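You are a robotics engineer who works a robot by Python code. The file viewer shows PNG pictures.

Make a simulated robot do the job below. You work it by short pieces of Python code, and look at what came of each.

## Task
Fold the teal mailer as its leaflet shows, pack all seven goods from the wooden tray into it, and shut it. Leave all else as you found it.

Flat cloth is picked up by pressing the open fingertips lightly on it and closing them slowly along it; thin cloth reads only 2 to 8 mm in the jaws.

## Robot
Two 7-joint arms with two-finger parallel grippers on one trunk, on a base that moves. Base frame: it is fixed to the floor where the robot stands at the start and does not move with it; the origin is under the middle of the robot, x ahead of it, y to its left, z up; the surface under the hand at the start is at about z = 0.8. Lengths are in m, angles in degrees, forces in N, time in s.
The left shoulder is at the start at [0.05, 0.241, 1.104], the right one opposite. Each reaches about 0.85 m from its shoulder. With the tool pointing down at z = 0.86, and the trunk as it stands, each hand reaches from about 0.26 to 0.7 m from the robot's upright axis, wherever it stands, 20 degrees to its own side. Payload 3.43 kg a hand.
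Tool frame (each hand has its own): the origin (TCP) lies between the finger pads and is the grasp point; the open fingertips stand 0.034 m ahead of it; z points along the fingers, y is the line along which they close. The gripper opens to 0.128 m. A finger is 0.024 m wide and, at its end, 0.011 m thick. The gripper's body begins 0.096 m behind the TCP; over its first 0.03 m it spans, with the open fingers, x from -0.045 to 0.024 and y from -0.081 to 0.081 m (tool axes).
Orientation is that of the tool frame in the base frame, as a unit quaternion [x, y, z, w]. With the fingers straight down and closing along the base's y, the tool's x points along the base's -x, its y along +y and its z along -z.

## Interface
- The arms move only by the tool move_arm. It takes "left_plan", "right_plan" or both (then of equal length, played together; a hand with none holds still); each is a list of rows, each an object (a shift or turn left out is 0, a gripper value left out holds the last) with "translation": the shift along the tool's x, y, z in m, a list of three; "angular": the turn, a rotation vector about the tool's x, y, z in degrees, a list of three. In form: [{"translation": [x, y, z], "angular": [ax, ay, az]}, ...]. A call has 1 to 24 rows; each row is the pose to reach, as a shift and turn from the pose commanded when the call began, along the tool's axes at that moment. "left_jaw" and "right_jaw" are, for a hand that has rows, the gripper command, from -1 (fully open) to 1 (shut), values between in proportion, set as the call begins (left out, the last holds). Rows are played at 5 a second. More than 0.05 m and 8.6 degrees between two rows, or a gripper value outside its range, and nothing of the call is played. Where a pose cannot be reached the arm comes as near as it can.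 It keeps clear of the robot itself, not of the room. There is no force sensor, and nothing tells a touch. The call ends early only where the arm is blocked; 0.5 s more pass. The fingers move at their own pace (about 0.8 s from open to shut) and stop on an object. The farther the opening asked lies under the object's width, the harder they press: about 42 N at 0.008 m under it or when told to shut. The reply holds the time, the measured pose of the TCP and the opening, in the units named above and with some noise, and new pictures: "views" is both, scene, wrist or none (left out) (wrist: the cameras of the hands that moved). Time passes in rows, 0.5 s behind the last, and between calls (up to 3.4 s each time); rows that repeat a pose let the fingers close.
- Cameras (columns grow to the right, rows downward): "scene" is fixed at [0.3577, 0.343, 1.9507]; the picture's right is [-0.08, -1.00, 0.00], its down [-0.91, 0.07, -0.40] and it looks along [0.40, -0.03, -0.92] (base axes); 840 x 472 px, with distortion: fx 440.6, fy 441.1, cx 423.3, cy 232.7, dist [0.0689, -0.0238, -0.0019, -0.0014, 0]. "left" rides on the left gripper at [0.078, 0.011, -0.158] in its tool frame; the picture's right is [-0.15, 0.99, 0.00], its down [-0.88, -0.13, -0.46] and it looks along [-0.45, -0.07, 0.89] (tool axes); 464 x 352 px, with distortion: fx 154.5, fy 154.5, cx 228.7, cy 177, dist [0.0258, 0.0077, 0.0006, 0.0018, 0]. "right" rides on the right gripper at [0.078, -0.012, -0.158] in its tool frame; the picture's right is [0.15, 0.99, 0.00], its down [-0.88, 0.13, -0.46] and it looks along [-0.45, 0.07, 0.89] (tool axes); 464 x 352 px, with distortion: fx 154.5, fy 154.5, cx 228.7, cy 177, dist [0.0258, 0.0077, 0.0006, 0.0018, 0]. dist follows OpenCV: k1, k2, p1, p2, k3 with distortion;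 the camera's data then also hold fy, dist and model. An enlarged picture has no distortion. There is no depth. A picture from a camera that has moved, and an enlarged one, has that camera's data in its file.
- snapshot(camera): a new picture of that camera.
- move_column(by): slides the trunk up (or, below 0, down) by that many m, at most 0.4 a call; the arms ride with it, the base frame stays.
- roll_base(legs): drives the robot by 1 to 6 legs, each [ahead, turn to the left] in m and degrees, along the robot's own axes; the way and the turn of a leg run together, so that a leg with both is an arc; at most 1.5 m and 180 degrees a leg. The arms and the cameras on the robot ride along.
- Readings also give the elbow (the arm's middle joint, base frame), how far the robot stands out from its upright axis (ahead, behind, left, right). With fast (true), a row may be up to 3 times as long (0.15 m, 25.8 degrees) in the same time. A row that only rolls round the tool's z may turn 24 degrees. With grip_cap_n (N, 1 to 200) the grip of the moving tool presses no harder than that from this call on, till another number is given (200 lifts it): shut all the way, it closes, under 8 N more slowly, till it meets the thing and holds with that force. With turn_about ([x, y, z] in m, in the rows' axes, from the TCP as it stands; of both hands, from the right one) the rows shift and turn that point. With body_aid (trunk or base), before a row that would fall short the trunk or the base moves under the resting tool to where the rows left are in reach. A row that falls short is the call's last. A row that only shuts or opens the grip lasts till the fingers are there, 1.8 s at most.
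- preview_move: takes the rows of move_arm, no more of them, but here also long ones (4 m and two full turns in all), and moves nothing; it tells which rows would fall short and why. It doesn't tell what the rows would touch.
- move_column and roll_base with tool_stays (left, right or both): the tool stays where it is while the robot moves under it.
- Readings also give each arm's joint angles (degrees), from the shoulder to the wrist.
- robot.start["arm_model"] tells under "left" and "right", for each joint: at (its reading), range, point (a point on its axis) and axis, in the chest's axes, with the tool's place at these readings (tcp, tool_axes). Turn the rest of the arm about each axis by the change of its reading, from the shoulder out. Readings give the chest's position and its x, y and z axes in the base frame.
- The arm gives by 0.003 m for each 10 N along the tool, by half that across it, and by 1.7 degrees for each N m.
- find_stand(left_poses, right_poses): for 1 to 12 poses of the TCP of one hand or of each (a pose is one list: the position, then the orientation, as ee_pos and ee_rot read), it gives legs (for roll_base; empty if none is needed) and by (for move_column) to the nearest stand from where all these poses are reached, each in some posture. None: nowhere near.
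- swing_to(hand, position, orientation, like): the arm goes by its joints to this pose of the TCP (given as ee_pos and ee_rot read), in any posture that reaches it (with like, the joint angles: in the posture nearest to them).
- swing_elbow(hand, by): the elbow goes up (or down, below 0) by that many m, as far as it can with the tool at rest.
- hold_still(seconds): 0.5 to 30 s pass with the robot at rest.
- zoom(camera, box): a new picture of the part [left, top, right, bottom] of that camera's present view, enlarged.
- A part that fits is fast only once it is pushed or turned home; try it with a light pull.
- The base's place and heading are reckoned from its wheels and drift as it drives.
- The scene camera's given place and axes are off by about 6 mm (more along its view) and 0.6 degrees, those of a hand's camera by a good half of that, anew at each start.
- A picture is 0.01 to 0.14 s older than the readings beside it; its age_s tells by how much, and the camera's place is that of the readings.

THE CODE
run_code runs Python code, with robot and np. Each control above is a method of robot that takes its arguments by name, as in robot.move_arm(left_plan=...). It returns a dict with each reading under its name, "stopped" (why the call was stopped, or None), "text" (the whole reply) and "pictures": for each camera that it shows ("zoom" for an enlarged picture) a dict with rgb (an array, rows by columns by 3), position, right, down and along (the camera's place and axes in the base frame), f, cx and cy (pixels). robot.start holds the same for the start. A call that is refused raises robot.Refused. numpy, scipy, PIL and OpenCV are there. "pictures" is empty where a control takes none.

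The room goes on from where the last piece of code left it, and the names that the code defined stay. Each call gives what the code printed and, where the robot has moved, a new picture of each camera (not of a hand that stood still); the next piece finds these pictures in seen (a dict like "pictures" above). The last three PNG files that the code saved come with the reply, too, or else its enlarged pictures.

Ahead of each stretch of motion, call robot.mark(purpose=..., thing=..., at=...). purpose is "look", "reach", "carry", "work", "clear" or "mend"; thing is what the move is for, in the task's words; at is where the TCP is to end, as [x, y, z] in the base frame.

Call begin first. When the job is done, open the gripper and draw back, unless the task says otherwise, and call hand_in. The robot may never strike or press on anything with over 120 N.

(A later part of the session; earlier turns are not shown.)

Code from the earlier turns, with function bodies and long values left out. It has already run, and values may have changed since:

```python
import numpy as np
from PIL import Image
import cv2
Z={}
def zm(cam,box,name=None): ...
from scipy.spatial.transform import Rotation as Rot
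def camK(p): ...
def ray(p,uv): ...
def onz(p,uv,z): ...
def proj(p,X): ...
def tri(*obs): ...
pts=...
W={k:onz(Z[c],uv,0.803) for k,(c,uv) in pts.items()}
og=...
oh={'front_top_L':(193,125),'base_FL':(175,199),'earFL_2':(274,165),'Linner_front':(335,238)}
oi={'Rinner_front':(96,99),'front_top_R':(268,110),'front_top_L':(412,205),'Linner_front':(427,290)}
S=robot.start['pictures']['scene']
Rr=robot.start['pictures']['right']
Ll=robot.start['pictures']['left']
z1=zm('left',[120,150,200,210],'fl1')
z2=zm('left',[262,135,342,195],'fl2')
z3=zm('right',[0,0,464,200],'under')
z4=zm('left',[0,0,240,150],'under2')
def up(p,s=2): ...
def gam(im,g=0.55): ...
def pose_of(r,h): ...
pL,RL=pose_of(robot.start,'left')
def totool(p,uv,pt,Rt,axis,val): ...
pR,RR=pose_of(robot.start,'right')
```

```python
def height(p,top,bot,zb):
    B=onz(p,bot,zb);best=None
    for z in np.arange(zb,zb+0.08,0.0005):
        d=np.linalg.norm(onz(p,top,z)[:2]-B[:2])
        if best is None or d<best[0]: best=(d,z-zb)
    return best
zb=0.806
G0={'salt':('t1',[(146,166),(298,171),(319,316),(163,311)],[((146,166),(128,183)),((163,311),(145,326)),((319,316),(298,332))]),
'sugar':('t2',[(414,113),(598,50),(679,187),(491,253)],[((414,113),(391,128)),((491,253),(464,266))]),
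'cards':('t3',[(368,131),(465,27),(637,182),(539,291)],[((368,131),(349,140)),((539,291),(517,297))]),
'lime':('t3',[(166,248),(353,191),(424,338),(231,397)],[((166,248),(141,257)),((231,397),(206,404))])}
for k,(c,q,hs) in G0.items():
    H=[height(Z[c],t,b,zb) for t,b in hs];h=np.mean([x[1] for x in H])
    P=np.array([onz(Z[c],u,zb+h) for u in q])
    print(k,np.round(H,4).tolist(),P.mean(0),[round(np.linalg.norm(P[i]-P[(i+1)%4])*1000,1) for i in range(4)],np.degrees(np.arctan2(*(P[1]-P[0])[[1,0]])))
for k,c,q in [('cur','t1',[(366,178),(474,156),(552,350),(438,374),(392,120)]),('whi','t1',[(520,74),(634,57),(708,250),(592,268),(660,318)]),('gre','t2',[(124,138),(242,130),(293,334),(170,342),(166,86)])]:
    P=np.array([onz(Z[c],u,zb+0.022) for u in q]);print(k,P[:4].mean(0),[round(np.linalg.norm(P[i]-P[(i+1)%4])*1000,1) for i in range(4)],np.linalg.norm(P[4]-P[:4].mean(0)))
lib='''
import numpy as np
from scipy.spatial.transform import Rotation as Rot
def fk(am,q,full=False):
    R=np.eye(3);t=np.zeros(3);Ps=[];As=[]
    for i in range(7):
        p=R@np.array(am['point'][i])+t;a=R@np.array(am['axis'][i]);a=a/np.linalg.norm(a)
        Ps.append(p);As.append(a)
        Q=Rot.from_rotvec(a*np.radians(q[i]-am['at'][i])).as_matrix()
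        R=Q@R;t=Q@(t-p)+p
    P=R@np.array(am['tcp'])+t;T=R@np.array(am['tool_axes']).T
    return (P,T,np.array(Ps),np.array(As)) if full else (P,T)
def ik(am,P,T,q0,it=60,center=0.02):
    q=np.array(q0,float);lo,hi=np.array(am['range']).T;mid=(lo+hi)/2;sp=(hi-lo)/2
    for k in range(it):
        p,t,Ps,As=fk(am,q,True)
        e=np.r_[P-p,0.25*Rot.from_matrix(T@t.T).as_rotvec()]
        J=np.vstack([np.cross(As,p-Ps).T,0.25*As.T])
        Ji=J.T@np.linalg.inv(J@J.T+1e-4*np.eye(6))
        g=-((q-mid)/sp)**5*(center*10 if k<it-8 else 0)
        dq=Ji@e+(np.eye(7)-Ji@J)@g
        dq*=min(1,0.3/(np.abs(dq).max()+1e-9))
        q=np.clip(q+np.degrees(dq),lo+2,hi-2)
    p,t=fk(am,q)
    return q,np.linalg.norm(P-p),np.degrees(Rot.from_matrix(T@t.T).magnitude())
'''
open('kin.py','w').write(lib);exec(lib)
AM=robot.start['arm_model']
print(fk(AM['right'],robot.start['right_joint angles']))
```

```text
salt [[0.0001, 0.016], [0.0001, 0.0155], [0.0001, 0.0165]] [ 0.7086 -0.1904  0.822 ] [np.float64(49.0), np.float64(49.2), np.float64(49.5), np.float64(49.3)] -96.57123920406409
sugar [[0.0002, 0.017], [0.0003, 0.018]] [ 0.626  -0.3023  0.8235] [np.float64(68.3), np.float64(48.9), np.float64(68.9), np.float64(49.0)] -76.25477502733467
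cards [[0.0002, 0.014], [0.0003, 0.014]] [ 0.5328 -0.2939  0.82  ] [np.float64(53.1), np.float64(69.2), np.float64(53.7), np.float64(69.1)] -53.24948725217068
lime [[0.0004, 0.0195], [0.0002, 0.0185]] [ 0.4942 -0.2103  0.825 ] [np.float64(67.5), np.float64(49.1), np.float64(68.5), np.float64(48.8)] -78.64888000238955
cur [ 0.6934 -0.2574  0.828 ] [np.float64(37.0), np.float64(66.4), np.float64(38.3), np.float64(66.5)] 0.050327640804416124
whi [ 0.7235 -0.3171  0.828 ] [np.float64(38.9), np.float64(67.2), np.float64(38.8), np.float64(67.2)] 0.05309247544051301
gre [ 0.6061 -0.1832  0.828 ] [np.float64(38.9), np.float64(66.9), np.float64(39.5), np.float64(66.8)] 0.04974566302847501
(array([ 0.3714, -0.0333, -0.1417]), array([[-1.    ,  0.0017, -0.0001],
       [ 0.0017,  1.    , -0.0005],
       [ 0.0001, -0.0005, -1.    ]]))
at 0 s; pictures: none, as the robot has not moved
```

```python
lib2='''
from PIL import Image
import cv2
from scipy.spatial.transform import Slerp
def Rv(a,deg): 
    a=np.array(a,float);return Rot.from_rotvec(a/np.linalg.norm(a)*np.radians(deg)).as_matrix()
def unit(a): a=np.array(a,float);return a/np.linalg.norm(a)
TH=3.0
def mir(P): return [(-u,v) for u,v in P]
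def flip(P): return [(u,-v) for u,v in P]
ear=[(121,82),(191,82),(194.6,86),(194.6,134),(170.3,146.5),(121,149.5)]
dust=[(112.7,154.2),(122,156.5),(133,162.5),(143.6,171.4),(160,193),(176,219.6),(175.7,276.7),(112.7,299)]
outer=[(124,-80),(197.2,-80.3),(197.2,80.3),(124,80)]
strip=[(197.2,-76.2),(204,-76.2),(204,76.2),(197.2,76.2)]
inner=[(204,-76.2),(274.2,-73.3),(274.2,-57),(277.7,-55.3),(277.7,-28.2),(274.2,-26.5),(274.2,26.5),(277.7,28.2),(277.7,55.3),(274.2,57),(274.2,73.3),(204,76.2)]
PAN={'floor':(None,None,None,[(-124,-80),(124,-80),(124,80),(-124,80)]),
'front':('floor',(0,-80),(-1,0,0),[(-121,-80),(121,-80),(121,-152.3),(11,-152.3),(8,-144.5),(0,-141.5),(-8,-144.5),(-11,-152.3),(-121,-152.3)]),
'back':('floor',(0,80),(1,0,0),[(-121,80),(121,80),(121,152),(112.7,153.3),(-112.7,153.3),(-121,152)]),
'lid':('back',(0,153.3),(1,0,0),[(-112.7,153.3),(112.7,153.3),(112.7,306.5),(-112.7,306.5)]),
'tuck':('lid',(0,306.5),(1,0,0),[(-106.7,306.5),(106.7,306.5),(105.6,357),(101,367),(88,372.5),(-88,372.5),(-101,367),(-105.6,357)]),
'dustR':('lid',(112.7,0),(0,-1,0),dust),'dustL':('lid',(-112.7,0),(0,1,0),mir(dust)),
'earBR':('back',(121,0),(0,-1,0),ear),'earBL':('back',(-121,0),(0,1,0),mir(ear)),
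'earFR':('front',(121,0),(0,-1,0),flip(ear)),'earFL':('front',(-121,0),(0,1,0),flip(mir(ear))),
'outR':('floor',(124,0),(0,-1,0),outer),'outL':('floor',(-124,0),(0,1,0),mir(outer)),
'stripR':('outR',(197.2,0),(0,-1,0),strip),'stripL':('outL',(-197.2,0),(0,1,0),mir(strip)),
'inR':('stripR',(204,0),(0,-1,0),inner),'inL':('stripL',(-204,0),(0,1,0),mir(inner))}
def panT(ang):
    T={}
    for k,(par,hp,ax,_) in PAN.items():
        if par is None: T[k]=(np.eye(3),np.zeros(3));continue
        Q=Rv(ax,ang.get(k,0));h=np.array([hp[0],hp[1],TH/2]);R,t=T[par]
        T[k]=(R@Q,R@(h-Q@h)+t)
    return T
class Box:
    def __init__(s,x,y,hd,z=0.8,sc=1.0): s.x,s.y,s.hd,s.z,s.sc=x,y,hd,z,sc
    @property
    def R(s):
        c,n=np.cos(np.radians(s.hd)),np.sin(np.radians(s.hd));return np.array([[n,c,0],[-c,n,0],[0,0,1.]])
    def w(s,P): return np.array(P,float)@s.R.T*s.sc/1000+np.array([s.x,s.y,s.z])
    def b(s,X): return (np.array(X,float)-np.array([s.x,s.y,s.z]))@s.R*1000/s.sc
    def __repr__(s): return 'Box(%.4f,%.4f,%.2f,%.4f,%.4f)'%(s.x,s.y,s.hd,s.z,s.sc)
def ppt(T,k,u,v,w=TH): R,t=T[k];return R@np.array([u,v,w],float)+t
def polys(ang,w=TH):
    T=panT(ang);return {k:np.array([ppt(T,k,u,v,w) for u,v in PAN[k][3]]) for k in PAN}
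def inpoly(P,poly):
    from matplotlib.path import Path
    return Path(poly).contains_points(P)
def panel_pts(ang,step=6):
    T=panT(ang);out={}
    for k in PAN:
        P=np.array(PAN[k][3],float);pts=[]
        for i in range(len(P)):
            a,b=P[i],P[(i+1)%len(P)];n=max(1,int(np.linalg.norm(b-a)/3));pts+=[a+(b-a)*j/n for j in range(n)]
        c=P.astype(np.float32)
        for u in np.arange(P[:,0].min(),P[:,0].max(),step):
            for v in np.arange(P[:,1].min(),P[:,1].max(),step):
                if cv2.pointPolygonTest(c,(float(u),float(v)),False)>0: pts.append((u,v))
        pts=np.c_[np.array(pts),np.full(len(pts),TH/2)];out[k]=pts@T[k][0].T+T[k][1]
    return out
def hand_boxes(op):
    h=op/2;B={}
    for s,n in((1,'+'),(-1,'-')):
        for i,(z0,z1,t) in enumerate(((-10,34,11),(-96,-10,16))):
            B['f'+n+str(i)]=((-12,12),tuple(sorted((s*h,s*(h+t)))),(z0,z1))
    yb=max(68,h+17)
    B['body']=((-25,24),(-yb,yb),(-126,-96));B['body2']=((-27,27),(-68,68),(-178,-126));B['mot']=((-48,0),(-32,32),(-170,-96))
    B['cam']=((55,105),(-35,35),(-188,-140));B['stalk']=((25,80),(-22,22),(-205,-170));B['wrist']=((-48,48),(-52,52),(-285,-178))
    return B
def box_dist(P,b):
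    lo=np.array([x[0] for x in b]);hi=np.array([x[1] for x in b]);q=np.abs(P-(lo+hi)/2)-(hi-lo)/2
    return np.linalg.norm(np.maximum(q,0),axis=1)+np.minimum(q.max(1),0)
def hand_pts(op,step=10):
    out=[]
    for b in hand_boxes(op).values():
        g=np.meshgrid(*[np.linspace(a,c,max(2,int((c-a)/step)+1)) for a,c in b]);P=np.stack([x.ravel() for x in g],1)
        out.append(P[box_dist(P,b)>-0.01])
    return np.vstack(out)
def clear_hand(p,R,op,P):
    Q=(P-p)@R;d={k:box_dist(Q,b).min() for k,b in hand_boxes(op).items()};k=min(d,key=d.get);return round(float(d[k]),1),k
def tool(az,tilt,roll=0):
    # box axes; az: direction the tool points to, 0=+v, +90=-u (left); camera on the near side for roll 0
    R0=np.array([[0,-1,0],[-1,0,0],[0,0,-1.]]).T
    return Rv((0,0,1),az)@Rv((1,0,0),tilt)@R0@Rv((0,0,1),roll)
'''
open('model.py','w').write(lib2);exec(lib2)
B0=Box(0.6168-0.005,0.2585-0.012,-23.5)
print(B0.R@tool(0,0), Box(0,0,0).R@tool(0,0), tool(0,30)[:,2], tool(-45,30)[:,2])
r=robot.snapshot(camera='left');print([k for k in r if k not in('pictures','text')], r['time_s'] if 'time_s' in r else None)
print(r['text'])
# obstacles from the scene picture
hsv=cv2.cvtColor(S['rgb'],cv2.COLOR_RGB2HSV)
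def outline(px,z): return np.array([onz(S,u,z)[:2]+[-0.005,-0.012] for u in px])
OB={'red':outline([(363,326),(351,314),(310,325),(286,338),(279,362),(281,385),(318,398),(328,392),(333,358),(341,343)],0.805),
'tray':outline([(630,377),(587,255),(664,242),(714,364)],0.805),
'green':outline([(341,250),(341,198),(255,212),(270,270),(290,277),(318,264)],0.805),
'yellow':outline([(533,170),(548,205),(560,222),(582,220),(593,165)],0.805)}
def sweep(Bs):
    pp=np.vstack(list(panel_pts({},40).values()));res={}
    for k,o in OB.items():
        o32=(o*1000).astype(np.float32)
        res[k]=[round(min(-cv2.pointPolygonTest(o32,(float(x*1000),float(y*1000)),True) for x,y,_ in B.w(pp[::3]))) for B in Bs]
    return res
def dragpath(s,B0,B1):
    a=s**1.6
    return Box(B0.x+(B1.x-B0.x)*s,B0.y+(B1.y-B0.y)*(1-(1-s)**1.7),B0.hd+(B1.hd-B0.hd)*a)
B1=Box(0.485,0.178,12)
print(sweep([dragpath(s,B0,B1) for s in np.linspace(0,1,11)]))
```

```text
[[-0.9171  0.3987  0.    ]
 [ 0.3987  0.9171  0.    ]
 [ 0.      0.     -1.    ]] [[-1.  0.  0.]
 [ 0.  1.  0.]
 [ 0.  0. -1.]] [ 0.     0.5   -0.866] [ 0.3536  0.3536 -0.866 ]
['stopped', 'taken'] None
taken
{'red': [4, -3, -17, -17, -9, 3, 4, 9, 25, 55, 77], 'tray': [137, 126, 115, 105, 95, 87, 81, 77, 75, 75, 72], 'green': [62, 77, 94, 112, 133, 157, 183, 178, 163, 154, 154], 'yellow': [83, 79, 79, 83, 92, 100, 106, 116, 131, 151, 175]}
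at 0 s; pictures: none, as the robot has not moved
```

```python
for i in range(3):
    p=robot.snapshot(camera='left')['pictures']['left'];print(p['position'],p['along'])
def bez(s,P): 
    P=np.array(P,float);return (1-s)**3*P[0]+3*s*(1-s)**2*P[1]+3*s*s*(1-s)*P[2]+s**3*P[3]
def dragB(s,B0,B1,c1,c2):
    a=np.array([B0.x,B0.y,B0.hd]);b=np.array([B1.x,B1.y,B1.hd]);return Box(*bez(s,[a,a+c1,b+c2,b]))
for c1,c2 in [((-0.005,-0.07,2),(0.05,-0.01,-6)),((-0.01,-0.07,4),(0.04,-0.015,-5)),((-0.0,-0.06,6),(0.05,-0.015,-4))]:
    print(sweep([dragB(s,B0,B1,np.array(c1),np.array(c2)) for s in np.linspace(0,1,11)]))
def tip_pose(R,pt,loc):
    return np.array(pt,float)-R@np.array(loc,float)
def hold_pose(c,az,tilt,w=TH):
    R=tool(az,tilt);p=np.array([c[0],c[1],w])-R@np.array([12 if tilt>0 else 0,0,34.]);return p,R
for az,tilt,c,op in [(-25,30,(-45,-5),70),(-35,35,(-50,-5),70),(-45,35,(-50,-5),70),(-20,35,(-50,0),70),(0,30,(-50,0),80)]:
    p,R=hold_pose(c,az,tilt)
    out=[]
    for ang in [dict(back=115),dict(back=110),dict(front=115),dict(front=90,back=90)]:
        pp=panel_pts(ang);P=np.vstack([v for k,v in pp.items() if k!='floor'])
        out.append(clear_hand(p,R,op,P))
    print(az,tilt,out)
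```

```text
[0.3674 0.4476 1.1316] [ 0.4523 -0.0661 -0.8894]
[0.3674 0.4476 1.1316] [ 0.4523 -0.0661 -0.8894]
[0.3674 0.4476 1.1316] [ 0.4523 -0.0661 -0.8894]
{'red': [4, 4, -1, -8, 1, 14, 14, 16, 41, 66, 77], 'tray': [137, 117, 100, 85, 75, 68, 66, 66, 69, 69, 72], 'green': [62, 79, 95, 113, 136, 164, 181, 164, 152, 150, 154], 'yellow': [83, 71, 68, 70, 73, 83, 98, 117, 138, 158, 175]}
{'red': [4, 2, -6, -6, 6, 16, 16, 22, 47, 70, 77], 'tray': [137, 117, 99, 84, 73, 67, 64, 65, 67, 68, 72], 'green': [62, 80, 97, 118, 144, 173, 179, 163, 154, 151, 154], 'yellow': [83, 73, 72, 72, 76, 87, 102, 120, 140, 159, 175]}
{'red': [4, 0, -9, -9, 1, 11, 12, 18, 45, 69, 77], 'tray': [137, 118, 101, 87, 77, 70, 67, 67, 67, 68, 72], 'green': [62, 76, 92, 112, 138, 169, 172, 157, 149, 149, 154], 'yellow': [83, 77, 76, 75, 80, 90, 105, 122, 141, 159, 175]}
-25 30 [(13.1, 'wrist'), (29.1, 'mot'), (-6.9, 'f-1'), (14.5, 'f-1')]
-35 35 [(19.4, 'mot'), (33.3, 'body'), (-7.5, 'f-1'), (4.5, 'f-1')]
-45 35 [(6.5, 'body2'), (20.0, 'body'), (-7.4, 'f-1'), (3.6, 'f-1')]
-20 35 [(24.1, 'mot'), (30.3, 'f+0'), (-6.2, 'f-1'), (13.4, 'f-1')]
0 30 [(23.1, 'f+0'), (23.1, 'f+0'), (10.8, 'f+1'), (23.1, 'f+0')]
at 0 s; pictures: none, as the robot has not moved
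```

```python
LOG=[]
cmd={};last={}
def keep(r,tag=''):
    global last
    last=r;LOG.append((tag,r));return r
robot.mark(purpose='reach',thing='teal mailer',at=[0.32,0.575,0.973])
r=keep(robot.roll_base(legs=[[0.065,20]]),'roll')
print(r['text'])
```

```text
time_s: 1.7
left_ee_pos: [0.3355, 0.5722, 0.9722]
left_ee_rot: [-0.172, 0.985, 0.0, 0.001]
left_grip_width: 0.1279
left_joint angles: [-31.5, 121.0, 28.5, 92.1, 116.0, -82.8, 16.2]
left_elbow: [0.038, 0.5342, 1.2382]
right_ee_pos: [0.4259, 0.1056, 0.9617]
right_ee_rot: [-0.172, 0.985, 0.0, 0.0]
right_grip_width: 0.1279
right_joint angles: [105.7, 20.5, -89.3, 107.2, -74.1, 91.6, -93.0]
right_elbow: [0.4906, -0.1882, 1.1856]
trunk travel left (down, up): [-0.275, 0.126]
robot x, y, heading: [0.0615, 0.006, 19.8]
stands out: [0.49, 0.28, 0.571, 0.382]
chest position: [0.0619, 0.0111, 1.1034]
chest axes: [[0.9409, 0.3387, -0.0001], [-0.3387, 0.9409, -0.0003], [0.0, 0.0003, 1.0]]
at 2 s; pictures: scene, right, left
```

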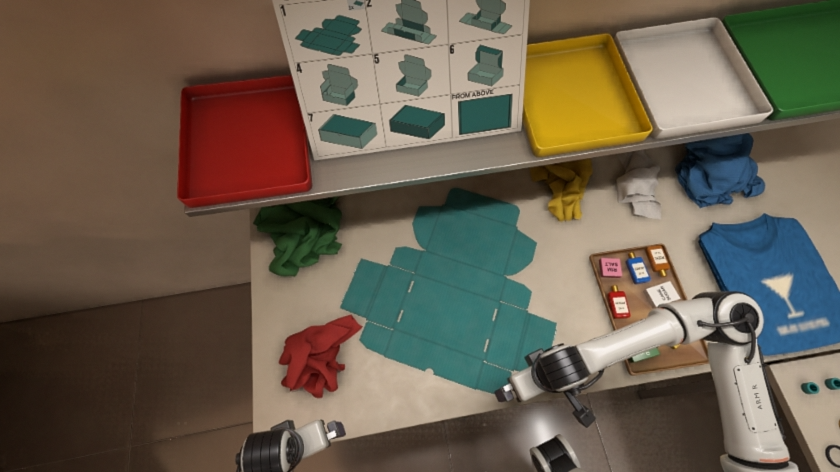

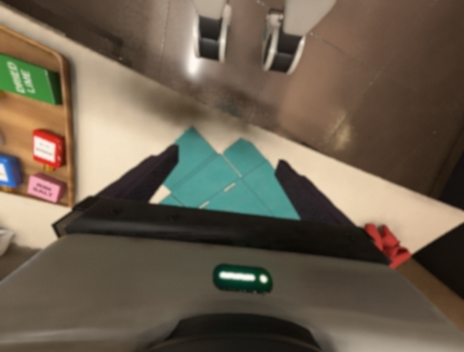

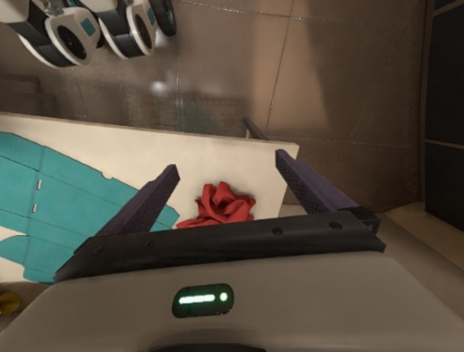

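```python
lib3='''
from scipy.optimize import least_squares
from scipy.ndimage import map_coordinates
CAL={'scene':np.zeros(6),'left':np.zeros(6),'right':np.zeros(6)}
def camRt(p): return np.array([p['right'],p['down'],p['along']],float).T,np.array(p['position'],float)
def orth(R):
    U,_,V=np.linalg.svd(R);return U@V
def corr(p,d=None,cam=None):
    d=CAL[cam or p['cam']] if d is None else d
    R,t=camRt(p);R=orth(R);t=t+R@d[:3];R=R@Rot.from_rotvec(d[3:]).as_matrix()
    q=dict(p);q.update(position=t,right=R[:,0],down=R[:,1],along=R[:,2]);return q
def zm(cam,box,name=None):
    z=dict(robot.zoom(camera=cam, box=[int(round(b)) for b in box])['pictures']['zoom']);z['cam']=cam
    if name: Z[name]=z
    return z
def snap(cam):
    z=dict(robot.snapshot(camera=cam)['pictures'][cam]);z['cam']=cam;return z
def fproj(p,X):
    R,t=camRt(p);C=(np.atleast_2d(X)-t)@R;x=C[:,:2]/C[:,2:]
    if 'dist' in p:
        k1,k2,p1,p2,k3=p['dist'];r2=(x**2).sum(1);a,b=x.T;f=1+k1*r2+k2*r2**2
        x=np.stack([a*f+2*p1*a*b+p2*(r2+2*a*a),b*f+p1*(r2+2*b*b)+2*p2*a*b],1)
    return np.stack([x[:,0]*p['f']+p['cx'],x[:,1]*p.get('fy',p['f'])+p['cy']],1)
def edge_samples(step=5):
    E=[]
    for k in PAN:
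        P=np.array(PAN[k][3],float);c=P.astype(np.float32)
        for i in range(len(P)):
            a,b=P[i],P[(i+1)%len(P)];L=np.linalg.norm(b-a)
            if L<15: continue
            d=(b-a)/L;n=np.array([d[1],-d[0]]);m=(a+b)/2+n*0.5
            if cv2.pointPolygonTest(c,(float(m[0]),float(m[1])),False)>0: n=-n
            if k[:4] in('dust','tuck') and L<50: continue
            if k[:4]=='dust' and max(a[1],b[1])<225: continue
            for s in np.arange(4,L-3.9,step): E.append((k,*(a+d*s),*d,*n))
    return E
ES=edge_samples()
ESk=np.array([e[0] for e in ES]);ESv=np.array([e[1:] for e in ES])
def es3d(ang,idx=None,w=None):
    T=panT(ang);idx=np.arange(len(ES)) if idx is None else idx
    X=np.zeros((len(idx),3));D=X.copy();N=X.copy();Wn=X.copy();kk=ESk[idx];vv=ESv[idx]
    for k in set(kk):
        m=kk==k;R,t=T[k]
        X[m]=vv[m,:2]@R[:,:2].T+t;D[m]=vv[m,2:4]@R[:,:2].T;N[m]=vv[m,4:6]@R[:,:2].T;Wn[m]=R[:,2]
    return X,D,N,Wn
def find_edges(p,B,ang,rng=6,only=None):
    # rng in px; returns idx, w(0 or TH), measured px, normal px
    im=p['rgb'].astype(float);H,Wd=im.shape[:2];X,D,N,Wn=es3d(ang)
    a=fproj(p,B.w(X));t=fproj(p,B.w(X+Wn*TH));d=fproj(p,B.w(X+D))-a;o=fproj(p,B.w(X+N))-a
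    n=np.stack([d[:,1],-d[:,0]],1);n/=np.linalg.norm(n,axis=1)[:,None]+1e-9;n*=np.sign((n*o).sum(1))[:,None]
    top=((t-a)*n).sum(1)>0;c=np.where(top[:,None],t,a)
    R,tt=camRt(p);front=((B.w(X)-tt)@R[:,2])>0.03
    s=np.arange(-rng-4,rng+4.01,0.25);res=[]
    for i in range(len(X)):
        if not front[i] or (only and ESk[i] not in only): continue
        q=c[i]+s[:,None]*n[i]
        if q.min()<1 or q[:,0].max()>Wd-2 or q[:,1].max()>H-2: continue
        v=np.stack([map_coordinates(im[...,j],[q[:,1],q[:,0]],order=1) for j in range(3)],1)
        i0=v[:6].mean(0);o0=v[-6:].mean(0)
        if not(i0[1]>1.35*i0[0] and i0[2]>1.25*i0[0] and i0[1]>25 and o0[0]>=o0[1]>o0[2] and o0[0]<1.35*o0[1] and o0[0]>2*i0[0] and o0[0]>70): continue
        r=v[:,0];j=np.argmax(r[4:]-r[:-4])+2
        if j<12 or j>len(s)-13: continue
        lo=r[j-12:j].min();hi=r[j+6:j+12].mean()
        if hi<0.7*o0[0] or r[:j-8].max()>lo+0.5*(hi-lo) or r[j+8:].min()<lo+0.6*(hi-lo): continue
        g=np.maximum(np.diff(r[j-7:j+8]),0)**2;sj=(g*(s[j-7:j+7]+0.125)).sum()/g.sum()
        res.append((i,1. if top[i] else 0.,*(c[i]+sj*n[i]),*n[i]))
    return np.array(res).reshape(-1,6)
def edge_res(p,B,ang,E,th=None,grow=0):
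    X,D,N,Wn=es3d(ang,E[:,0].astype(int));q=fproj(p,B.w(X+N*grow+Wn*E[:,1:2]*(th or TH)))
    return ((q-E[:,2:4])*E[:,4:6]).sum(1)
def overlay(p,B,ang,s=1,only=None,g=1.0,pts=None):
    im=(255*(p['rgb']/255.)**g).astype(np.uint8)
    if s!=1: im=cv2.resize(im,None,fx=s,fy=s,interpolation=cv2.INTER_CUBIC)
    im=np.ascontiguousarray(im);R,t=camRt(p)
    for k,P in polys(ang,TH/2).items():
        if only and k not in only: continue
        Q=np.vstack([np.linspace(P[i],P[(i+1)%len(P)],6) for i in range(len(P))]);Xw=B.w(Q)
        if (((Xw-t)@R[:,2])<0.02).any(): continue
        q=((fproj(p,Xw)+0.5)*s-0.5).clip(-1e4,1e4)
        cv2.polylines(im,[np.round(q*16).astype(np.int32)],True,(255,60,255) if k[:3] in('ear','dus') else (255,230,0),1,cv2.LINE_AA,4)
    if pts is not None:
        for q in (fproj(p,pts)+0.5)*s-0.5: cv2.circle(im,(int(round(q[0])),int(round(q[1]))),3,(255,0,0),1,cv2.LINE_AA)
    return im
def save(im,n): Image.fromarray(im).save(n+'.png')
'''
open('vis.py','w').write(lib3);exec(lib3)
for k in 'abcdef': Z[k]['cam']='scene'
for k in ('g','h','fl1','fl2'): Z[k]['cam']='left'
Z['i']['cam']='right'
L1=[zm('left',[0,120,110,204]),zm('left',[0,200,110,284]),zm('left',[80,150,190,234])]
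R1=[zm('right',[155,115,285,214]),zm('right',[215,125,335,216])]
F=[zm('right',[135,130,205,183],'fr1'),zm('right',[255,145,325,198],'fr2')]
Bs=Box(0.6168,0.2585,-23.5)
save(np.hstack([overlay(p,B0,{}) for p in L1]),'o1');save(np.hstack([overlay(p,B0,{}) for p in R1]),'o2');save(np.hstack([gam(p['rgb']) for p in F]),'o3')
for k in 'abcdef':
    E=find_edges(Z[k],Bs,{},6);e=edge_res(Z[k],Bs,{},E);print(k,len(E),e.mean(),e.std())
```

```text
a 62 -1.372969054539978 0.8422464938891416
b 45 0.49897557920239893 0.629521410258399
c 72 0.23702173336337629 0.7751015539489765
d 51 -0.3963601970724786 1.113742057912072
e 52 0.1289111931050731 1.0192988680243011
f 56 -0.1518779592196297 1.4706664919410748
at 2 s; pictures: o1.png, o2.png, o3.png
```

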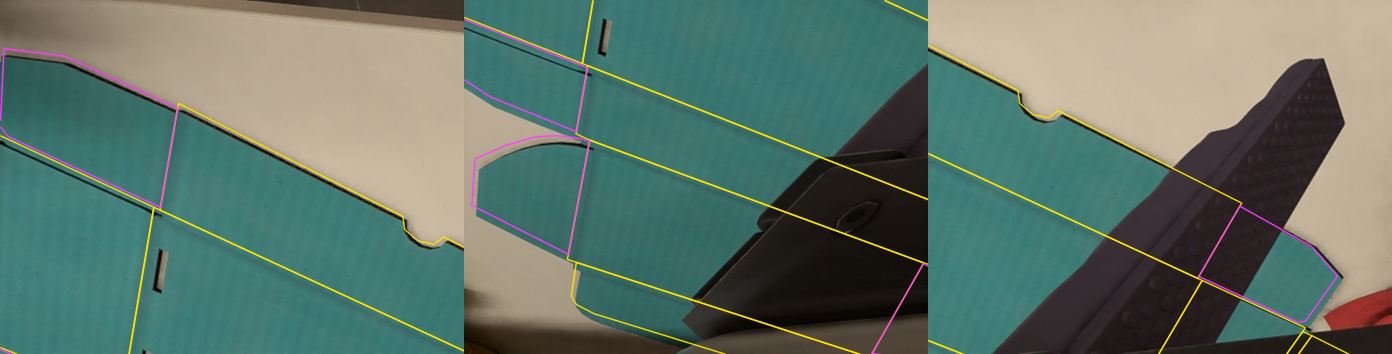

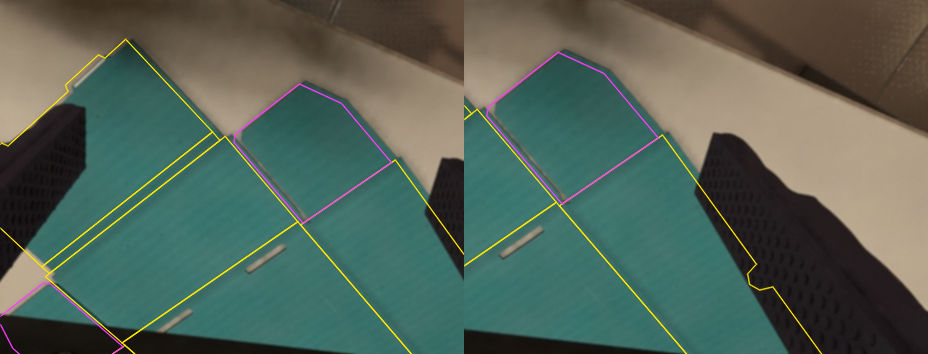

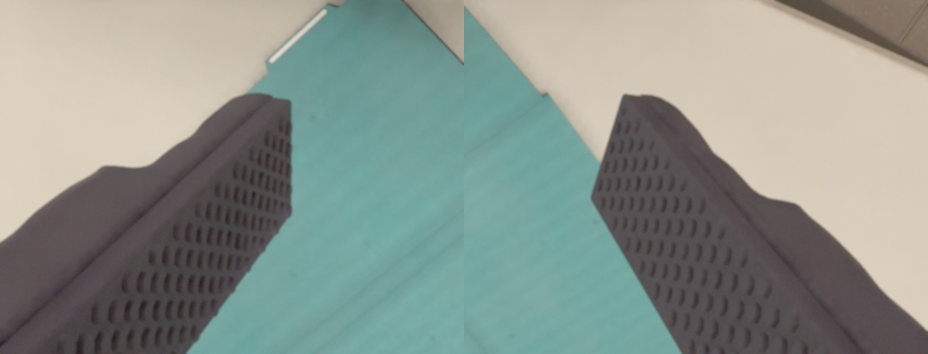

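```python
lib4='''
def wp(B,pR): return B.w(pR[0]),B.R@pR[1]
def bp(B,pR): return B.b(pR[0]),B.R.T@pR[1]
def lerp(a,b,s):
    return a[0]+(b[0]-a[0])*s, a[1]@Rot.from_rotvec(Rot.from_matrix(a[1].T@b[1]).as_rotvec()*s).as_matrix()
def pdist(a,b): return np.linalg.norm(a[0]-b[0]),np.degrees(Rot.from_matrix(a[1].T@b[1]).magnitude())
def ease(n,k=0.22):
    t=(np.arange(200*n)+0.5)/(200*n);v=np.minimum(1,np.minimum(t,1-t)/k*0.8+0.2);c=np.cumsum(v);return c[199::200]/c[-1]
def dense(keys,rnd=0.0,m=40):
    D=[keys[0]]
    for i in range(len(keys)-1): D+=[lerp(keys[i],keys[i+1],s) for s in np.arange(1,m+1)/m]
    if rnd>0 and len(keys)>2:
        P=np.array([d[0] for d in D]);Q=P.copy()
        for i in range(1,len(keys)-1):
            a,b,c=keys[i-1][0],keys[i][0],keys[i+1][0];la,lc=np.linalg.norm(b-a),np.linalg.norm(c-b)
            if la<1e-4 or lc<1e-4: continue
            ka=int(m*min(0.5,rnd/la));kc=int(m*min(0.5,rnd/lc))
            if ka<1 or kc<1: continue
            p0,p2=P[i*m-ka],P[i*m+kc];t=np.r_[np.linspace(0,.5,ka+1),np.linspace(.5,1,kc+1)[1:]][:,None]
            Q[i*m-ka:i*m+kc+1]=(1-t)**2*p0+2*t*(1-t)*b+t*t*p2
        D=[(q,d[1]) for q,d in zip(Q,D)]
    return D
def cost(D,v,wv):
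    return np.r_[0,np.cumsum([max(d/v,a/wv,1e-9) for d,a in (pdist(D[i],D[i+1]) for i in range(len(D)-1))])]
def nrows(D,v=0.045,wv=8): return max(2,int(np.ceil(cost(D,v,wv)[-1]/0.83)))
def resample(D,n=None,v=0.045,wv=8):
    c=cost(D,v,wv);n=n or nrows(D,v,wv);out=[]
    for s in ease(n)*c[-1]:
        i=min(np.searchsorted(c,s)-1,len(D)-2);i=max(i,0);out.append(lerp(D[i],D[i+1],min(1,(s-c[i])/(c[i+1]-c[i]))))
    return out
def route(h,keys,n=None,v=0.045,wv=8,rnd=0.03): return resample(dense([cmd[h]]+list(keys),rnd),n,v,wv)
def route2(kl,kr,v=0.045,wv=8,rnd=0.03):
    Dl,Dr=dense([cmd['left']]+list(kl),rnd),dense([cmd['right']]+list(kr),rnd);n=max(nrows(Dl,v,wv),nrows(Dr,v,wv))
    return resample(Dl,n,v,wv),resample(Dr,n,v,wv)
def rows(h,P,c=None):
    p0,R0=c or cmd[h]
    return [{'translation':(R0.T@(p-p0)).tolist(),'angular':np.degrees(Rot.from_matrix(R0.T@R).as_rotvec()).tolist()} for p,R in P]
def jaw(op): return float(np.clip(1-2*op/128.,-1,1))
def preview(L=None,R=None):
    kw={}
    for h,P in (('left',L),('right',R)):
        if P:
            if len(P)>24: P=[P[int(i)] for i in np.linspace(0,len(P)-1,24)]
            kw[h+'_plan']=rows(h,P)
    print(robot.preview_move(**kw)['text'])
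def go(L=None,R=None,lop=None,rop=None,free='',tag='',**k):
    n=len(L or R);parts=int(np.ceil(n/24));m=int(np.ceil(n/parts))
    for a in range(0,n,m):
        kw=dict(k)
        for h,P,op in (('left',L,lop),('right',R,rop)):
            if P:
                kw[h+'_plan']=rows(h,P[a:a+m])
                if op is not None: kw[h+'_jaw']=jaw(op)
        r=keep(robot.move_arm(**kw),tag)
        if r['stopped']:
            print('STOPPED',r['stopped']);print(r['text']);return False
        for h,P in (('left',L),('right',R)):
            if P: cmd[h]=P[a:a+m][-1]
    for h,P in (('left',L),('right',R)):
        me=pose_of(r,h);e=(me[0]-cmd[h][0])*1000;ea=np.degrees(Rot.from_matrix(me[1]@cmd[h][1].T).as_rotvec())
        Rb=BX.R
        print(h[0].upper(),'*' if P else ' ','box',np.round(BX.b(me[0]),1),'err',np.round(e@Rb,1),np.round(ea@Rb,2),'op %.1f'%(r[h+'_grip_width']*1000),'q',np.round(r[h+'_joint angles']).astype(int))
        if P and h[0] in free: cmd[h]=lerp(cmd[h],me,0.3)
    extra=[l for l in r['text'].split('\\n') if not l.startswith(('time_s','left_','right_','trunk','robot x','stands','chest'))]
    if extra: print(extra)
    return True
def chest(r=None):
    r=r or last;return np.array(r['chest position']),np.array(r['chest axes']).T
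def myik(h,P,q0=None):
    c,Rc=chest();q=np.array(last[h+'_joint angles'] if q0 is None else q0,float);out=[]
    for p,R in P:
        q,e,a=ik(AM[h],Rc.T@(p-c),Rc.T@R,q,it=20);out.append(np.r_[q,e*1000,a])
    return np.array(out)
def hand_gap(a,opa,b,opb):
    P=hand_pts(opb)@b[1].T+b[0]*1000
    return clear_hand(a[0]*1000,a[1],opa,P)
'''
open('mot.py','w').write(lib4);exec(lib4)
for h in('left','right'): cmd[h]=pose_of(last,h)
B0=Box(0.614,0.2465,-23.2);BX=B0
B1=Box(0.485,0.178,12)
HL=hold_pose((-45,0),0,30)
hovL=wp(B0,(HL[0]+[0,-35,70],HL[1]))
def pad_pose(R,pt,op,side=1,s=0,x=0):
    # TCP such that the pad point (x, side*op/2, 34-s) is at pt
    return np.array(pt,float)-R@np.array([x,side*op/2,34.-s]),R
RF=Rv((1,0,0),15)@tool(90,25)
hovR=wp(B1,pad_pose(RF,(110,-170,75),128))
Lp,Rp=route2([hovL],[hovR]);print(len(Lp))
preview(Lp,Rp)
print(myik('left',Lp)[-1],myik('right',Rp)[-1])
print([hand_gap(a,128,b,128) for a,b in zip(Lp,Rp)])
print(hand_gap(wp(B1,HL),80,hovR,128), hovL[0],hovR[0])
```

```text
14
left hand would fall short: row 13, 14 (row 13: joint 1, 2 at its end (1 is at the shoulder); short by 0.011 m and 1.0 degrees; another posture of the arm reaches the last pose; with body_aid the robot looks for a place from which the rows are in reach)
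right hand would fall short: row 12, 13, 14 (row 12: joint 4 at its end (1 is at the shoulder); short by 0.006 m and 5.0 degrees; the last pose is in reach with the trunk moved by -0.1 m; with body_aid the robot looks for a place from which the rows are in reach)
[-64.     145.      56.6386  88.3786 107.8026 -40.9315   8.3575  51.8788   5.8473] [ 104.3165   55.6497  -97.621   142.     -101.1105   63.1822 -169.956    34.5148    4.8061]
[(301.8, 'body'), (290.8, 'body'), (277.9, 'body'), (267.6, 'body'), (262.5, 'body'), (259.8, 'f-1'), (257.6, 'f-1'), (255.8, 'body'), (254.2, 'f-1'), (230.6, 'f-1'), (208.6, 'f-1'), (193.3, 'f-1'), (185.0, 'f-1'), (181.2, 'f-1')]
(76.9, 'body') [0.5935 0.3043 0.9084] [0.3972 0.0322 0.9213]
at 2 s; pictures: scene
```

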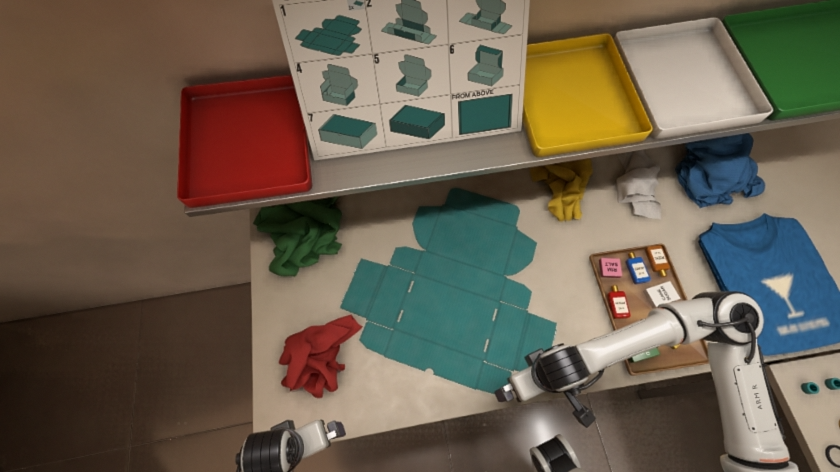

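```python
rng=np.random.default_rng(0)
def fams(h,pose,n=40):
    c,Rc=chest();lo,hi=np.array(AM[h]['range']).T;out=[]
    for i in range(n):
        q,e,a=ik(AM[h],Rc.T@(pose[0]-c),Rc.T@pose[1],lo+(hi-lo)*rng.random(7),it=80)
        if e<1e-3 and a<0.3 and not any(np.abs(q-o[0]).max()<25 for o in out):
            el=fk(AM[h],q,True)[2][3];out.append((q,np.minimum(q-lo,hi-q).min(),el))
    for q,m,el in sorted(out,key=lambda o:-o[1]): print(np.round(q).astype(int),round(m),el)
print('hovL');fams('left',hovL)
print('hold final');fams('left',wp(B1,HL))
RF=Rv((1,0,0),15)@tool(90,12,180)
hovR=wp(B1,pad_pose(RF,(90,-170,60),128,side=-1))
print('hovR');fams('right',hovR)
print(hand_gap(wp(B1,HL),80,hovR,128))
```

```text
hovL
[ 72  31 -62  88  70 -78   7] 37 [ 0.3146  0.386  -0.0742]
[  92   35  -91   88  -94   61 -169] 3 [0.3152 0.4027 0.008 ]
hold final
[ 86  29 -98 121  52 -81  89] 23 [ 0.3304  0.3732 -0.0207]
[  92   28 -105  121 -126   77  -88] 23 [0.3333 0.3683 0.007 ]
[  35   12  -46  121   16 -112   46] 3 [ 0.2362  0.2914 -0.2435]
hovR
[104  35 -96 139 -99  77  23] 5 [ 0.3084 -0.4017  0.0627]
[ 109   34 -101  139   82  -73 -157] 5 [ 0.3038 -0.399   0.0846]
(16.5, 'wrist')
at 2 s; pictures: none, as the robot has not moved
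```

```python
HL=hold_pose((-50,0),-12,30)
for ang in [dict(back=115),dict(front=115)]:
    pp=panel_pts(ang);print(clear_hand(HL[0],HL[1],70,np.vstack([v for k,v in pp.items() if k!='floor'])))
hovL=wp(B0,(HL[0]+[-10,-45,95],HL[1]))
fams('left',hovL)
print(hand_gap(wp(B1,HL),70,hovR,128))
c,Rc=chest();qa=np.array(last['left_joint angles']);qb=myik('left',[hovL],[72,31,-62,88,70,-78,7])[0,:7];print(qb)
HP=hand_pts(128)/1000
for s in np.linspace(0,1,11):
    p,T,Ps,_=fk(AM['left'],qa+(qb-qa)*s,True);pw=Rc@p+c;Tw=Rc@T
    print(round(s,1),pw,Tw[:,2],'minz %.3f'%(HP@Tw.T+pw)[:,2].min(),'elbow',Rc@Ps[3]+c,'wrist',Rc@Ps[5]+c)
```

```text
(17.3, 'mot')
(2.8, 'f-1')
[ 73  31 -57  82  77 -82 -12] 33 [ 0.3152  0.3879 -0.0681]
[ 109   34 -113   82  -65   51  165] 7 [0.3055 0.3998 0.0775]
[ 77  33 -63  82 -99  78 169] 3 [ 0.3145  0.3955 -0.052 ]
(45.7, 'wrist')
[ 77.1694  33.1954 -63.2076  81.6304  81.6379 -78.0323 -10.9958]
0.0 [0.3323 0.5717 0.9719] [-0.001  -0.0004 -1.    ] minz 0.938 elbow [0.0355 0.5351 1.2372] wrist [0.3325 0.5718 1.2079]
0.1 [0.299  0.6184 0.9683] [ 0.0865 -0.0154 -0.9961] minz 0.930 elbow [-0.0116  0.5433  1.2121] wrist [0.2785 0.6221 1.2034]
0.2 [0.2757 0.6446 0.9472] [ 0.1678 -0.054  -0.9843] minz 0.903 elbow [-0.0443  0.5488  1.1743] wrist [0.2361 0.6573 1.1795]
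0.3 [0.2713 0.6508 0.9146] [ 0.2419 -0.1116 -0.9639] minz 0.864 elbow [-0.059   0.5522  1.1292] wrist [0.2142 0.6772 1.1421]
0.4 [0.2895 0.6386 0.8798] [ 0.3049 -0.1812 -0.935 ] minz 0.823 elbow [-0.0543  0.554   1.0828] wrist [0.2175 0.6814 1.1004]
0.5 [0.3287 0.61   0.8519] [ 0.3516 -0.2537 -0.9011] minz 0.791 elbow [-0.0307  0.5538  1.0416] wrist [0.2457 0.6699 1.0645]
0.6 [0.3829 0.5674 0.838 ] [ 0.3784 -0.3186 -0.8691] minz 0.775 elbow [0.0089 0.551  1.011 ] wrist [0.2935 0.6426 1.0431]
0.7 [0.4435 0.5135 0.8414] [ 0.3871 -0.3643 -0.847 ] minz 0.779 elbow [0.0601 0.5444 0.9956] wrist [0.3521 0.5996 1.0413]
0.8 [0.5021 0.4521 0.8612] [ 0.3857 -0.3797 -0.8409] minz 0.803 elbow [0.1169 0.5329 0.9975] wrist [0.411  0.5418 1.0596]
0.9 [0.5523 0.3872 0.8935] [ 0.3878 -0.3559 -0.8503] minz 0.844 elbow [0.1734 0.5151 1.0171] wrist [0.4607 0.4712 1.0942]
1.0 [0.5909 0.3232 0.9334] [ 0.4086 -0.2882 -0.866 ] minz 0.898 elbow [0.2237 0.4901 1.0523] wrist [0.4945 0.3913 1.1378]
at 2 s; pictures: none, as the robot has not moved
```

```python
HL=hold_pose((-50,4),-12,30)
hovL=wp(B0,(HL[0]+[-15,-60,150],HL[1]))
qb=myik('left',[hovL],[72,31,-62,88,70,-78,7])[0];print(qb,hovL[0])
robot.mark(purpose='reach',thing='teal mailer',at=wp(B0,HL)[0].tolist())
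r=keep(robot.swing_to(hand='left',position=hovL[0].tolist(),orientation=Rot.from_matrix(hovL[1]).as_quat().tolist(),like=qb[:7].tolist()),'swing')
print(r['text']);print(pdist(pose_of(r,'left'),hovL))
```

```text
[ 83.4989  34.1902 -62.7593  81.0583  86.0564 -82.793  -10.5621   0.       0.    ] [0.5827 0.3321 0.9884]
time_s: 5.9
left_ee_pos: [0.5827, 0.3317, 0.9884]
left_ee_rot: [0.293, 0.921, -0.08, 0.244]
left_grip_width: 0.1279
left_joint angles: [82.1, 33.7, -60.1, 81.1, 84.7, -84.6, -10.7]
left_elbow: [0.225, 0.4917, 1.0756]
right_ee_pos: [0.4261, 0.1058, 0.9619]
right_ee_rot: [-0.172, 0.985, 0.0, 0.0]
right_grip_width: 0.1279
right_joint angles: [105.9, 20.5, -89.1, 107.0, -73.9, 91.8, -93.0]
right_elbow: [0.4906, -0.1882, 1.1856]
trunk travel left (down, up): [-0.275, 0.126]
robot x, y, heading: [0.0618, 0.0061, 19.8]
stands out: [0.674, 0.28, 0.473, 0.382]
chest position: [0.0635, 0.0111, 1.102]
chest axes: [[0.9408, 0.3391, 0.0], [-0.3391, 0.9408, 0.0], [0.0, 0.0, 1.0]]
(np.float64(0.00041734721871665724), np.float64(0.3851279654954202))
at 6 s; pictures: scene, left
```

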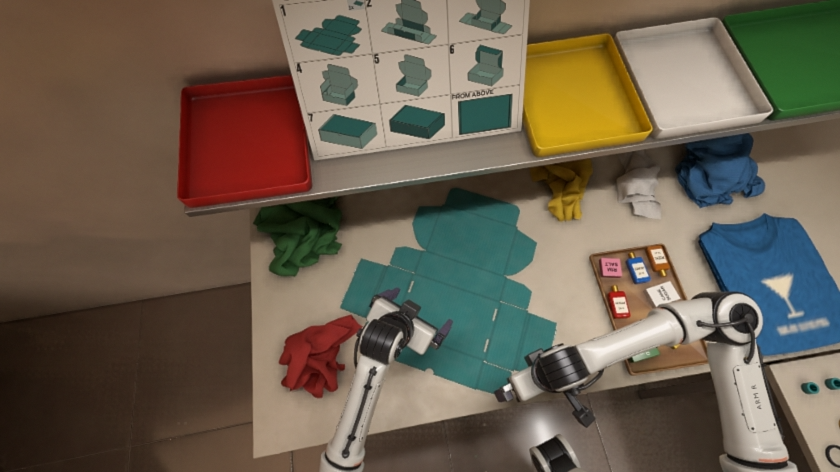

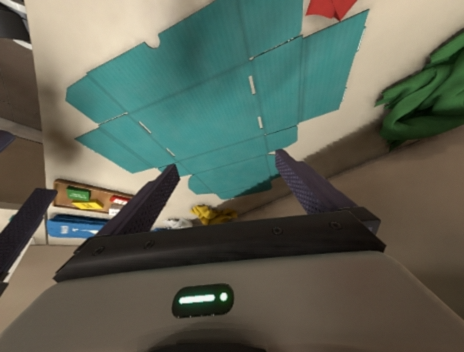

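```python
cmd['left']=lerp(hovL,pose_of(last,'left'),0.5)
L2=[zm('left',b) for b in ([55,30,195,136],[60,105,200,211],[130,0,270,106],[245,0,385,106],[240,80,380,186],[170,120,310,226])]
sfl=zm('scene',[365,280,465,350],'sfl');sfr=zm('scene',[480,365,560,415],'sfr')
Fl=[zm('left',[135,150,205,203]),zm('left',[255,135,325,188])]
save(np.vstack([np.hstack([overlay(p,B0,{}) for p in L2[:3]]),np.hstack([overlay(p,B0,{}) for p in L2[3:]])]),'o1')
def tips(pose,op): return np.array([pose[0]+pose[1]@np.array([x,y*op/2,0.034]) for y in(-1,1) for x in(0.012,-0.012)])
im=overlay(sfl,B0,{},only=['none'],g=0.6,pts=tips(pose_of(last,'left'),0.128));save(im,'o2')
save(np.hstack([overlay(p,B0,{},only=['none'],g=0.55,pts=tips(pose_of(last,'left'),0.128)) for p in Fl]),'o3')
```

```text
at 6 s; pictures: o1.png, o2.png, o3.png
```

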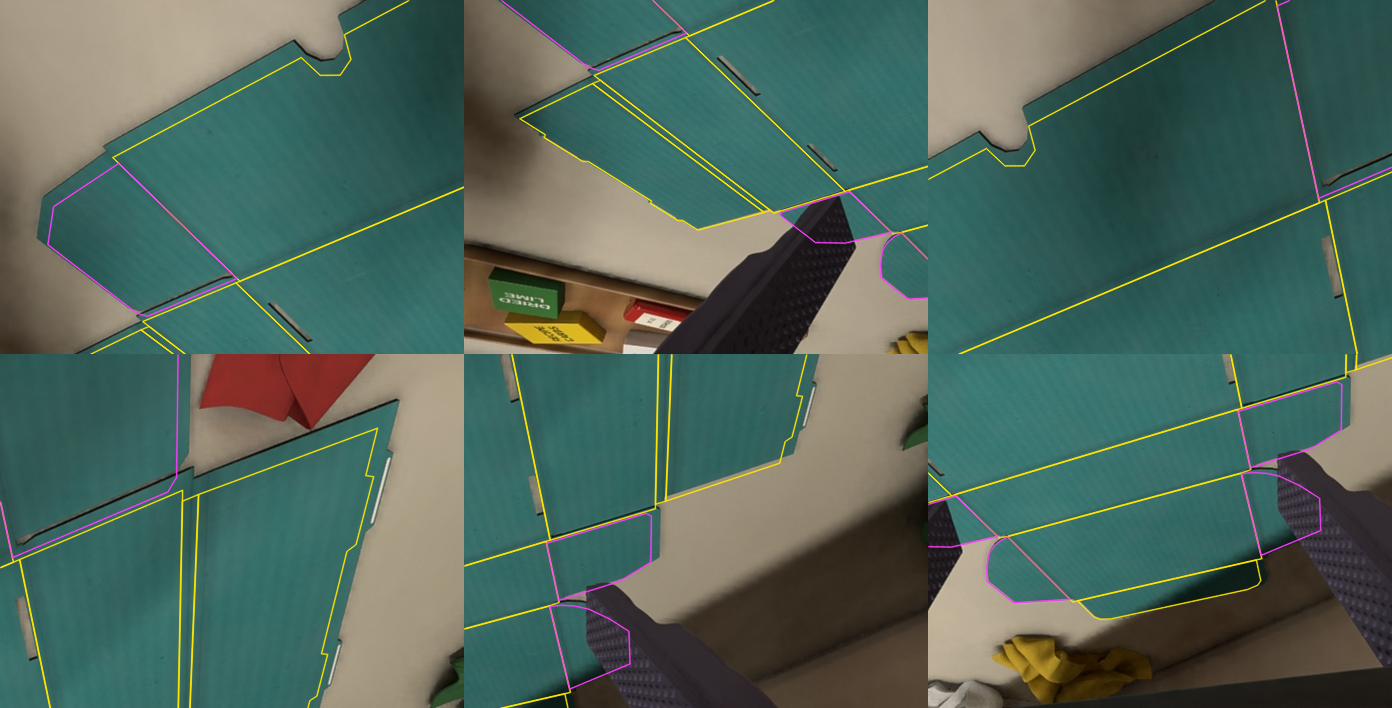

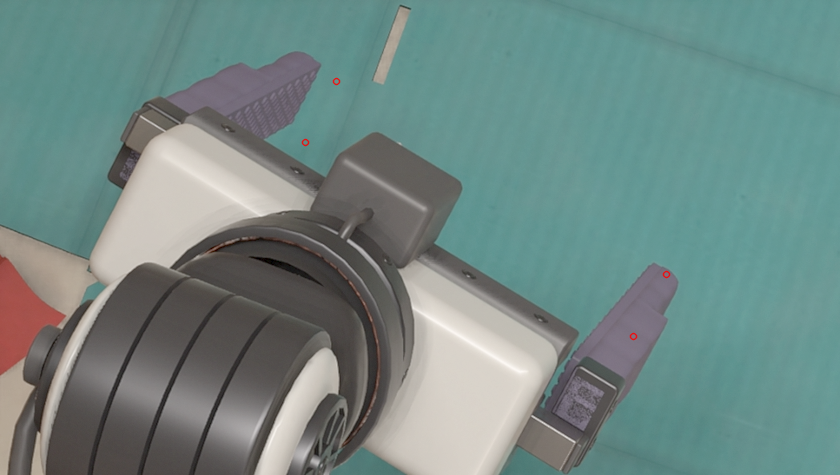

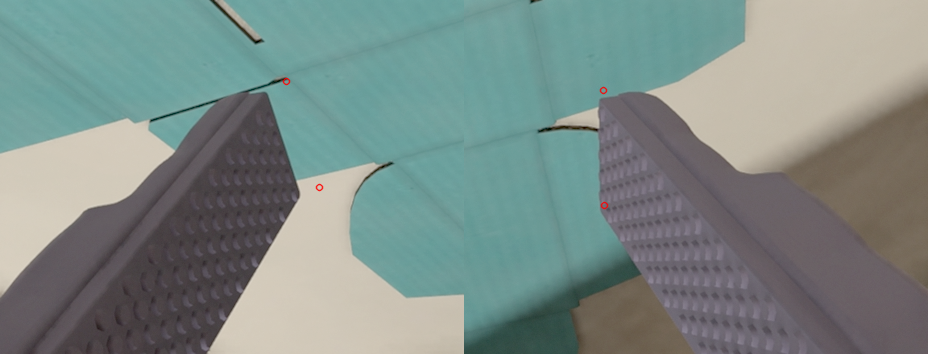

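```python
rRoll=LOG[0][1];rSw=LOG[1][1]
def fitpic(pics,B,ang,cal=None,rngs=(30,12,5),freez=True):
    # fit box pose to pictures (cameras fixed); returns B and edges
    for rg in rngs:
        cp=[corr(p) for p in pics];Es=[find_edges(p,B,ang,rg) for p in cp]
        def f(x):
            b=Box(x[0],x[1],x[2],x[3] if freez else B.z,B.sc)
            return np.concatenate([edge_res(p,b,ang,E) for p,E in zip(cp,Es) if len(E)]+[[(x[3]-B.z)*10]])
        s=least_squares(f,[B.x,B.y,B.hd,B.z],loss='soft_l1',x_scale=[.001,.001,.2,.001]);x=s.x
        B=Box(x[0],x[1],x[2],x[3] if freez else B.z,B.sc)
    return B,Es,float(np.median(np.abs(s.fun))),len(s.fun)
GR=[]  # groups: dict(cam,pics,Es,blank,ang,pre)
for nm,pics,b0,pre in (('S0',[Z[k] for k in 'abcdef'],Bs,0),('L0',[Z['g'],Z['h'],Z['fl1']],B0,1),('R0',[Z['i']],Box(0.608,0.246,-23.5),1),('L1',L1,B0,0),('R1',R1,B0,0),('L2',L2,Box(0.612,0.249,-23.3,0.805),0)):
    b,Es,m,n=fitpic(pics,b0,{});print(nm,b,m,n)
    GR.append(dict(nm=nm,cam=pics[0]['cam'],pics=pics,Es=Es,bl=0,ang={},pre=pre))
PT=[]
tl=tips(pose_of(rSw,'left'),0.1279);tr=tips(pose_of(rRoll,'right'),0.1279)
PT+=[(Fl[0],tl[0],(266,93)),(Fl[0],tl[1],(299,195)),(Fl[1],tl[2],(136,99)),(Fl[1],tl[3],(138,211))]
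PT+=[(F[0],tr[0],(290,101)),(F[0],tr[1],(292,212)),(F[1],tr[2],(160,95)),(F[1],tr[3],(128,198))]
PT+=[(sfl,tl[3],(320,64)),(sfl,tl[1],(653,263))]
BL=[B0];ZOBS=[]
def bundle(verbose=True):
    global BL
    nb=len(BL);ng=len(GR);cams=['scene','left','right']
    x0=np.r_[np.concatenate([CAL[c] for c in cams]),BL[0].z,BL[0].sc,3.0,0.0,np.zeros(3),np.concatenate([[b.x,b.y,b.hd] for b in BL]),np.zeros(6*ng)]
    def f(x):
        cal={c:x[6*i:6*i+6] for i,c in enumerate(cams)};z,sc,th,grow=x[18:22];od=x[22:25];bs=x[25:25+3*nb].reshape(-1,3);gn=x[25+3*nb:].reshape(-1,6)
        res=[cal['scene']/np.r_[.008,.008,.012,[np.radians(.7)]*3],(z-0.8,)/np.array([.01]),od/[.004,.004,.5],[grow/0.3,(th-3)/0.5]]
        res+=[cal[c]/np.r_[[.003]*3,[np.radians(.35)]*3] for c in cams[1:]]
        res+=[[(z-zo)/sg for zo,sg in ZOBS]]
        for g,n in zip(GR,gn):
            res.append(n/(np.r_[[.0004]*3,[np.radians(.1)]*3] if g['cam']!='scene' else 1e-5))
            bb=bs[g['bl']]+(od if g['pre'] else 0);b=Box(*bb,z,sc)
            for p,E in zip(g['pics'],g['Es']):
                if len(E):
                    e=edge_res(corr(p,cal[g['cam']]+n),b,g['ang'],E,th,grow)/2.0
                    res.append(np.sign(e)*np.sqrt(2*(np.sqrt(1+(e*2)**2)-1))/2)
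        for p,X,uv in PT:
            q=corr(p,cal[p['cam']]);res.append((fproj(q,X)[0]-uv)/p['f']*np.linalg.norm(X-q['position'])/0.0007)
        return np.concatenate([np.ravel(r) for r in res])
    xs=np.r_[[1e-3]*18,1e-3,1e-3,.3,.3,1e-3,1e-3,.2,[1e-3,1e-3,.2]*nb,[1e-3]*6*ng]
    s=least_squares(f,x0,x_scale=xs,max_nfev=15);x=s.x;sd=np.sqrt(np.diag(np.linalg.inv(s.jac.T@s.jac)))
    for i,c in enumerate(cams):
        CAL[c]=x[6*i:6*i+6];print(c,np.round(CAL[c][:3]*1000,1),np.round(np.degrees(CAL[c][3:]),2),'sd',np.round(sd[6*i:6*i+3]*1000,1),np.round(np.degrees(sd[6*i+3:6*i+6]),2))
    BL=[Box(*b,x[18],x[19]) for b in x[25:25+3*nb].reshape(-1,3)]
    print('z,sc,th,grow',x[18:22],sd[18:22],'odo',x[22:25]);print(BL,sd[25:25+3*nb]);print('pt',np.round(s.fun[-2*len(PT):]*0.7,1))
    print('gn',np.round(np.abs(x[25+3*nb:].reshape(-1,6))[:,:3].max(1)*1000,1))
bundle()
```

```text
S0 Box(0.6169,0.2592,-23.51,0.8012,1.0000) 0.42457766899862115 337
L0 Box(0.6137,0.2484,-23.05,0.8027,1.0000) 0.29533705056935033 178
R0 Box(0.6088,0.2512,-22.94,0.7951,1.0000) 0.2393526215690564 115
L1 Box(0.6133,0.2510,-22.98,0.8030,1.0000) 0.289679882578489 114
R1 Box(0.6077,0.2511,-22.85,0.7989,1.0000) 0.3440915302592873 96
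L2 Box(0.6098,0.2528,-22.86,0.8024,1.0000) 0.2893103523556618 274
scene [1.8 1.8 5. ] [-0.2   0.07 -0.64] sd [2.3 2.  1.6] [0.1  0.12 0.1 ]
left [ 2.  -2.3  4.6] [-0.    0.03 -0.04] sd [0.4 0.4 0.7] [0.09 0.09 0.09]
right [-1.1  3.9  4.6] [-0.24  0.22  0.04] sd [0.7 0.9 0.8] [0.21 0.15 0.13]
z,sc,th,grow [0.7986 0.9968 3.0794 0.0552] [0.0009 0.0017 0.3755 0.1286] odo [ 0.0009 -0.0029 -0.0951]
[Box(0.6126,0.2537,-22.88,0.7986,0.9968)] [0.0005 0.0005 0.1069]
pt [ 0.4 -0.6  0.9  0.6 -0.2 -0.2 -0.4  0.8  0.8 -0.4  0.3  1.  -0.4 -0.7 -0.9  0.4  0.6  0.6 -0.8 -0.1]
gn [0.  0.  0.1 0.2 0.1 0.3]
at 6 s; pictures: none, as the robot has not moved
```

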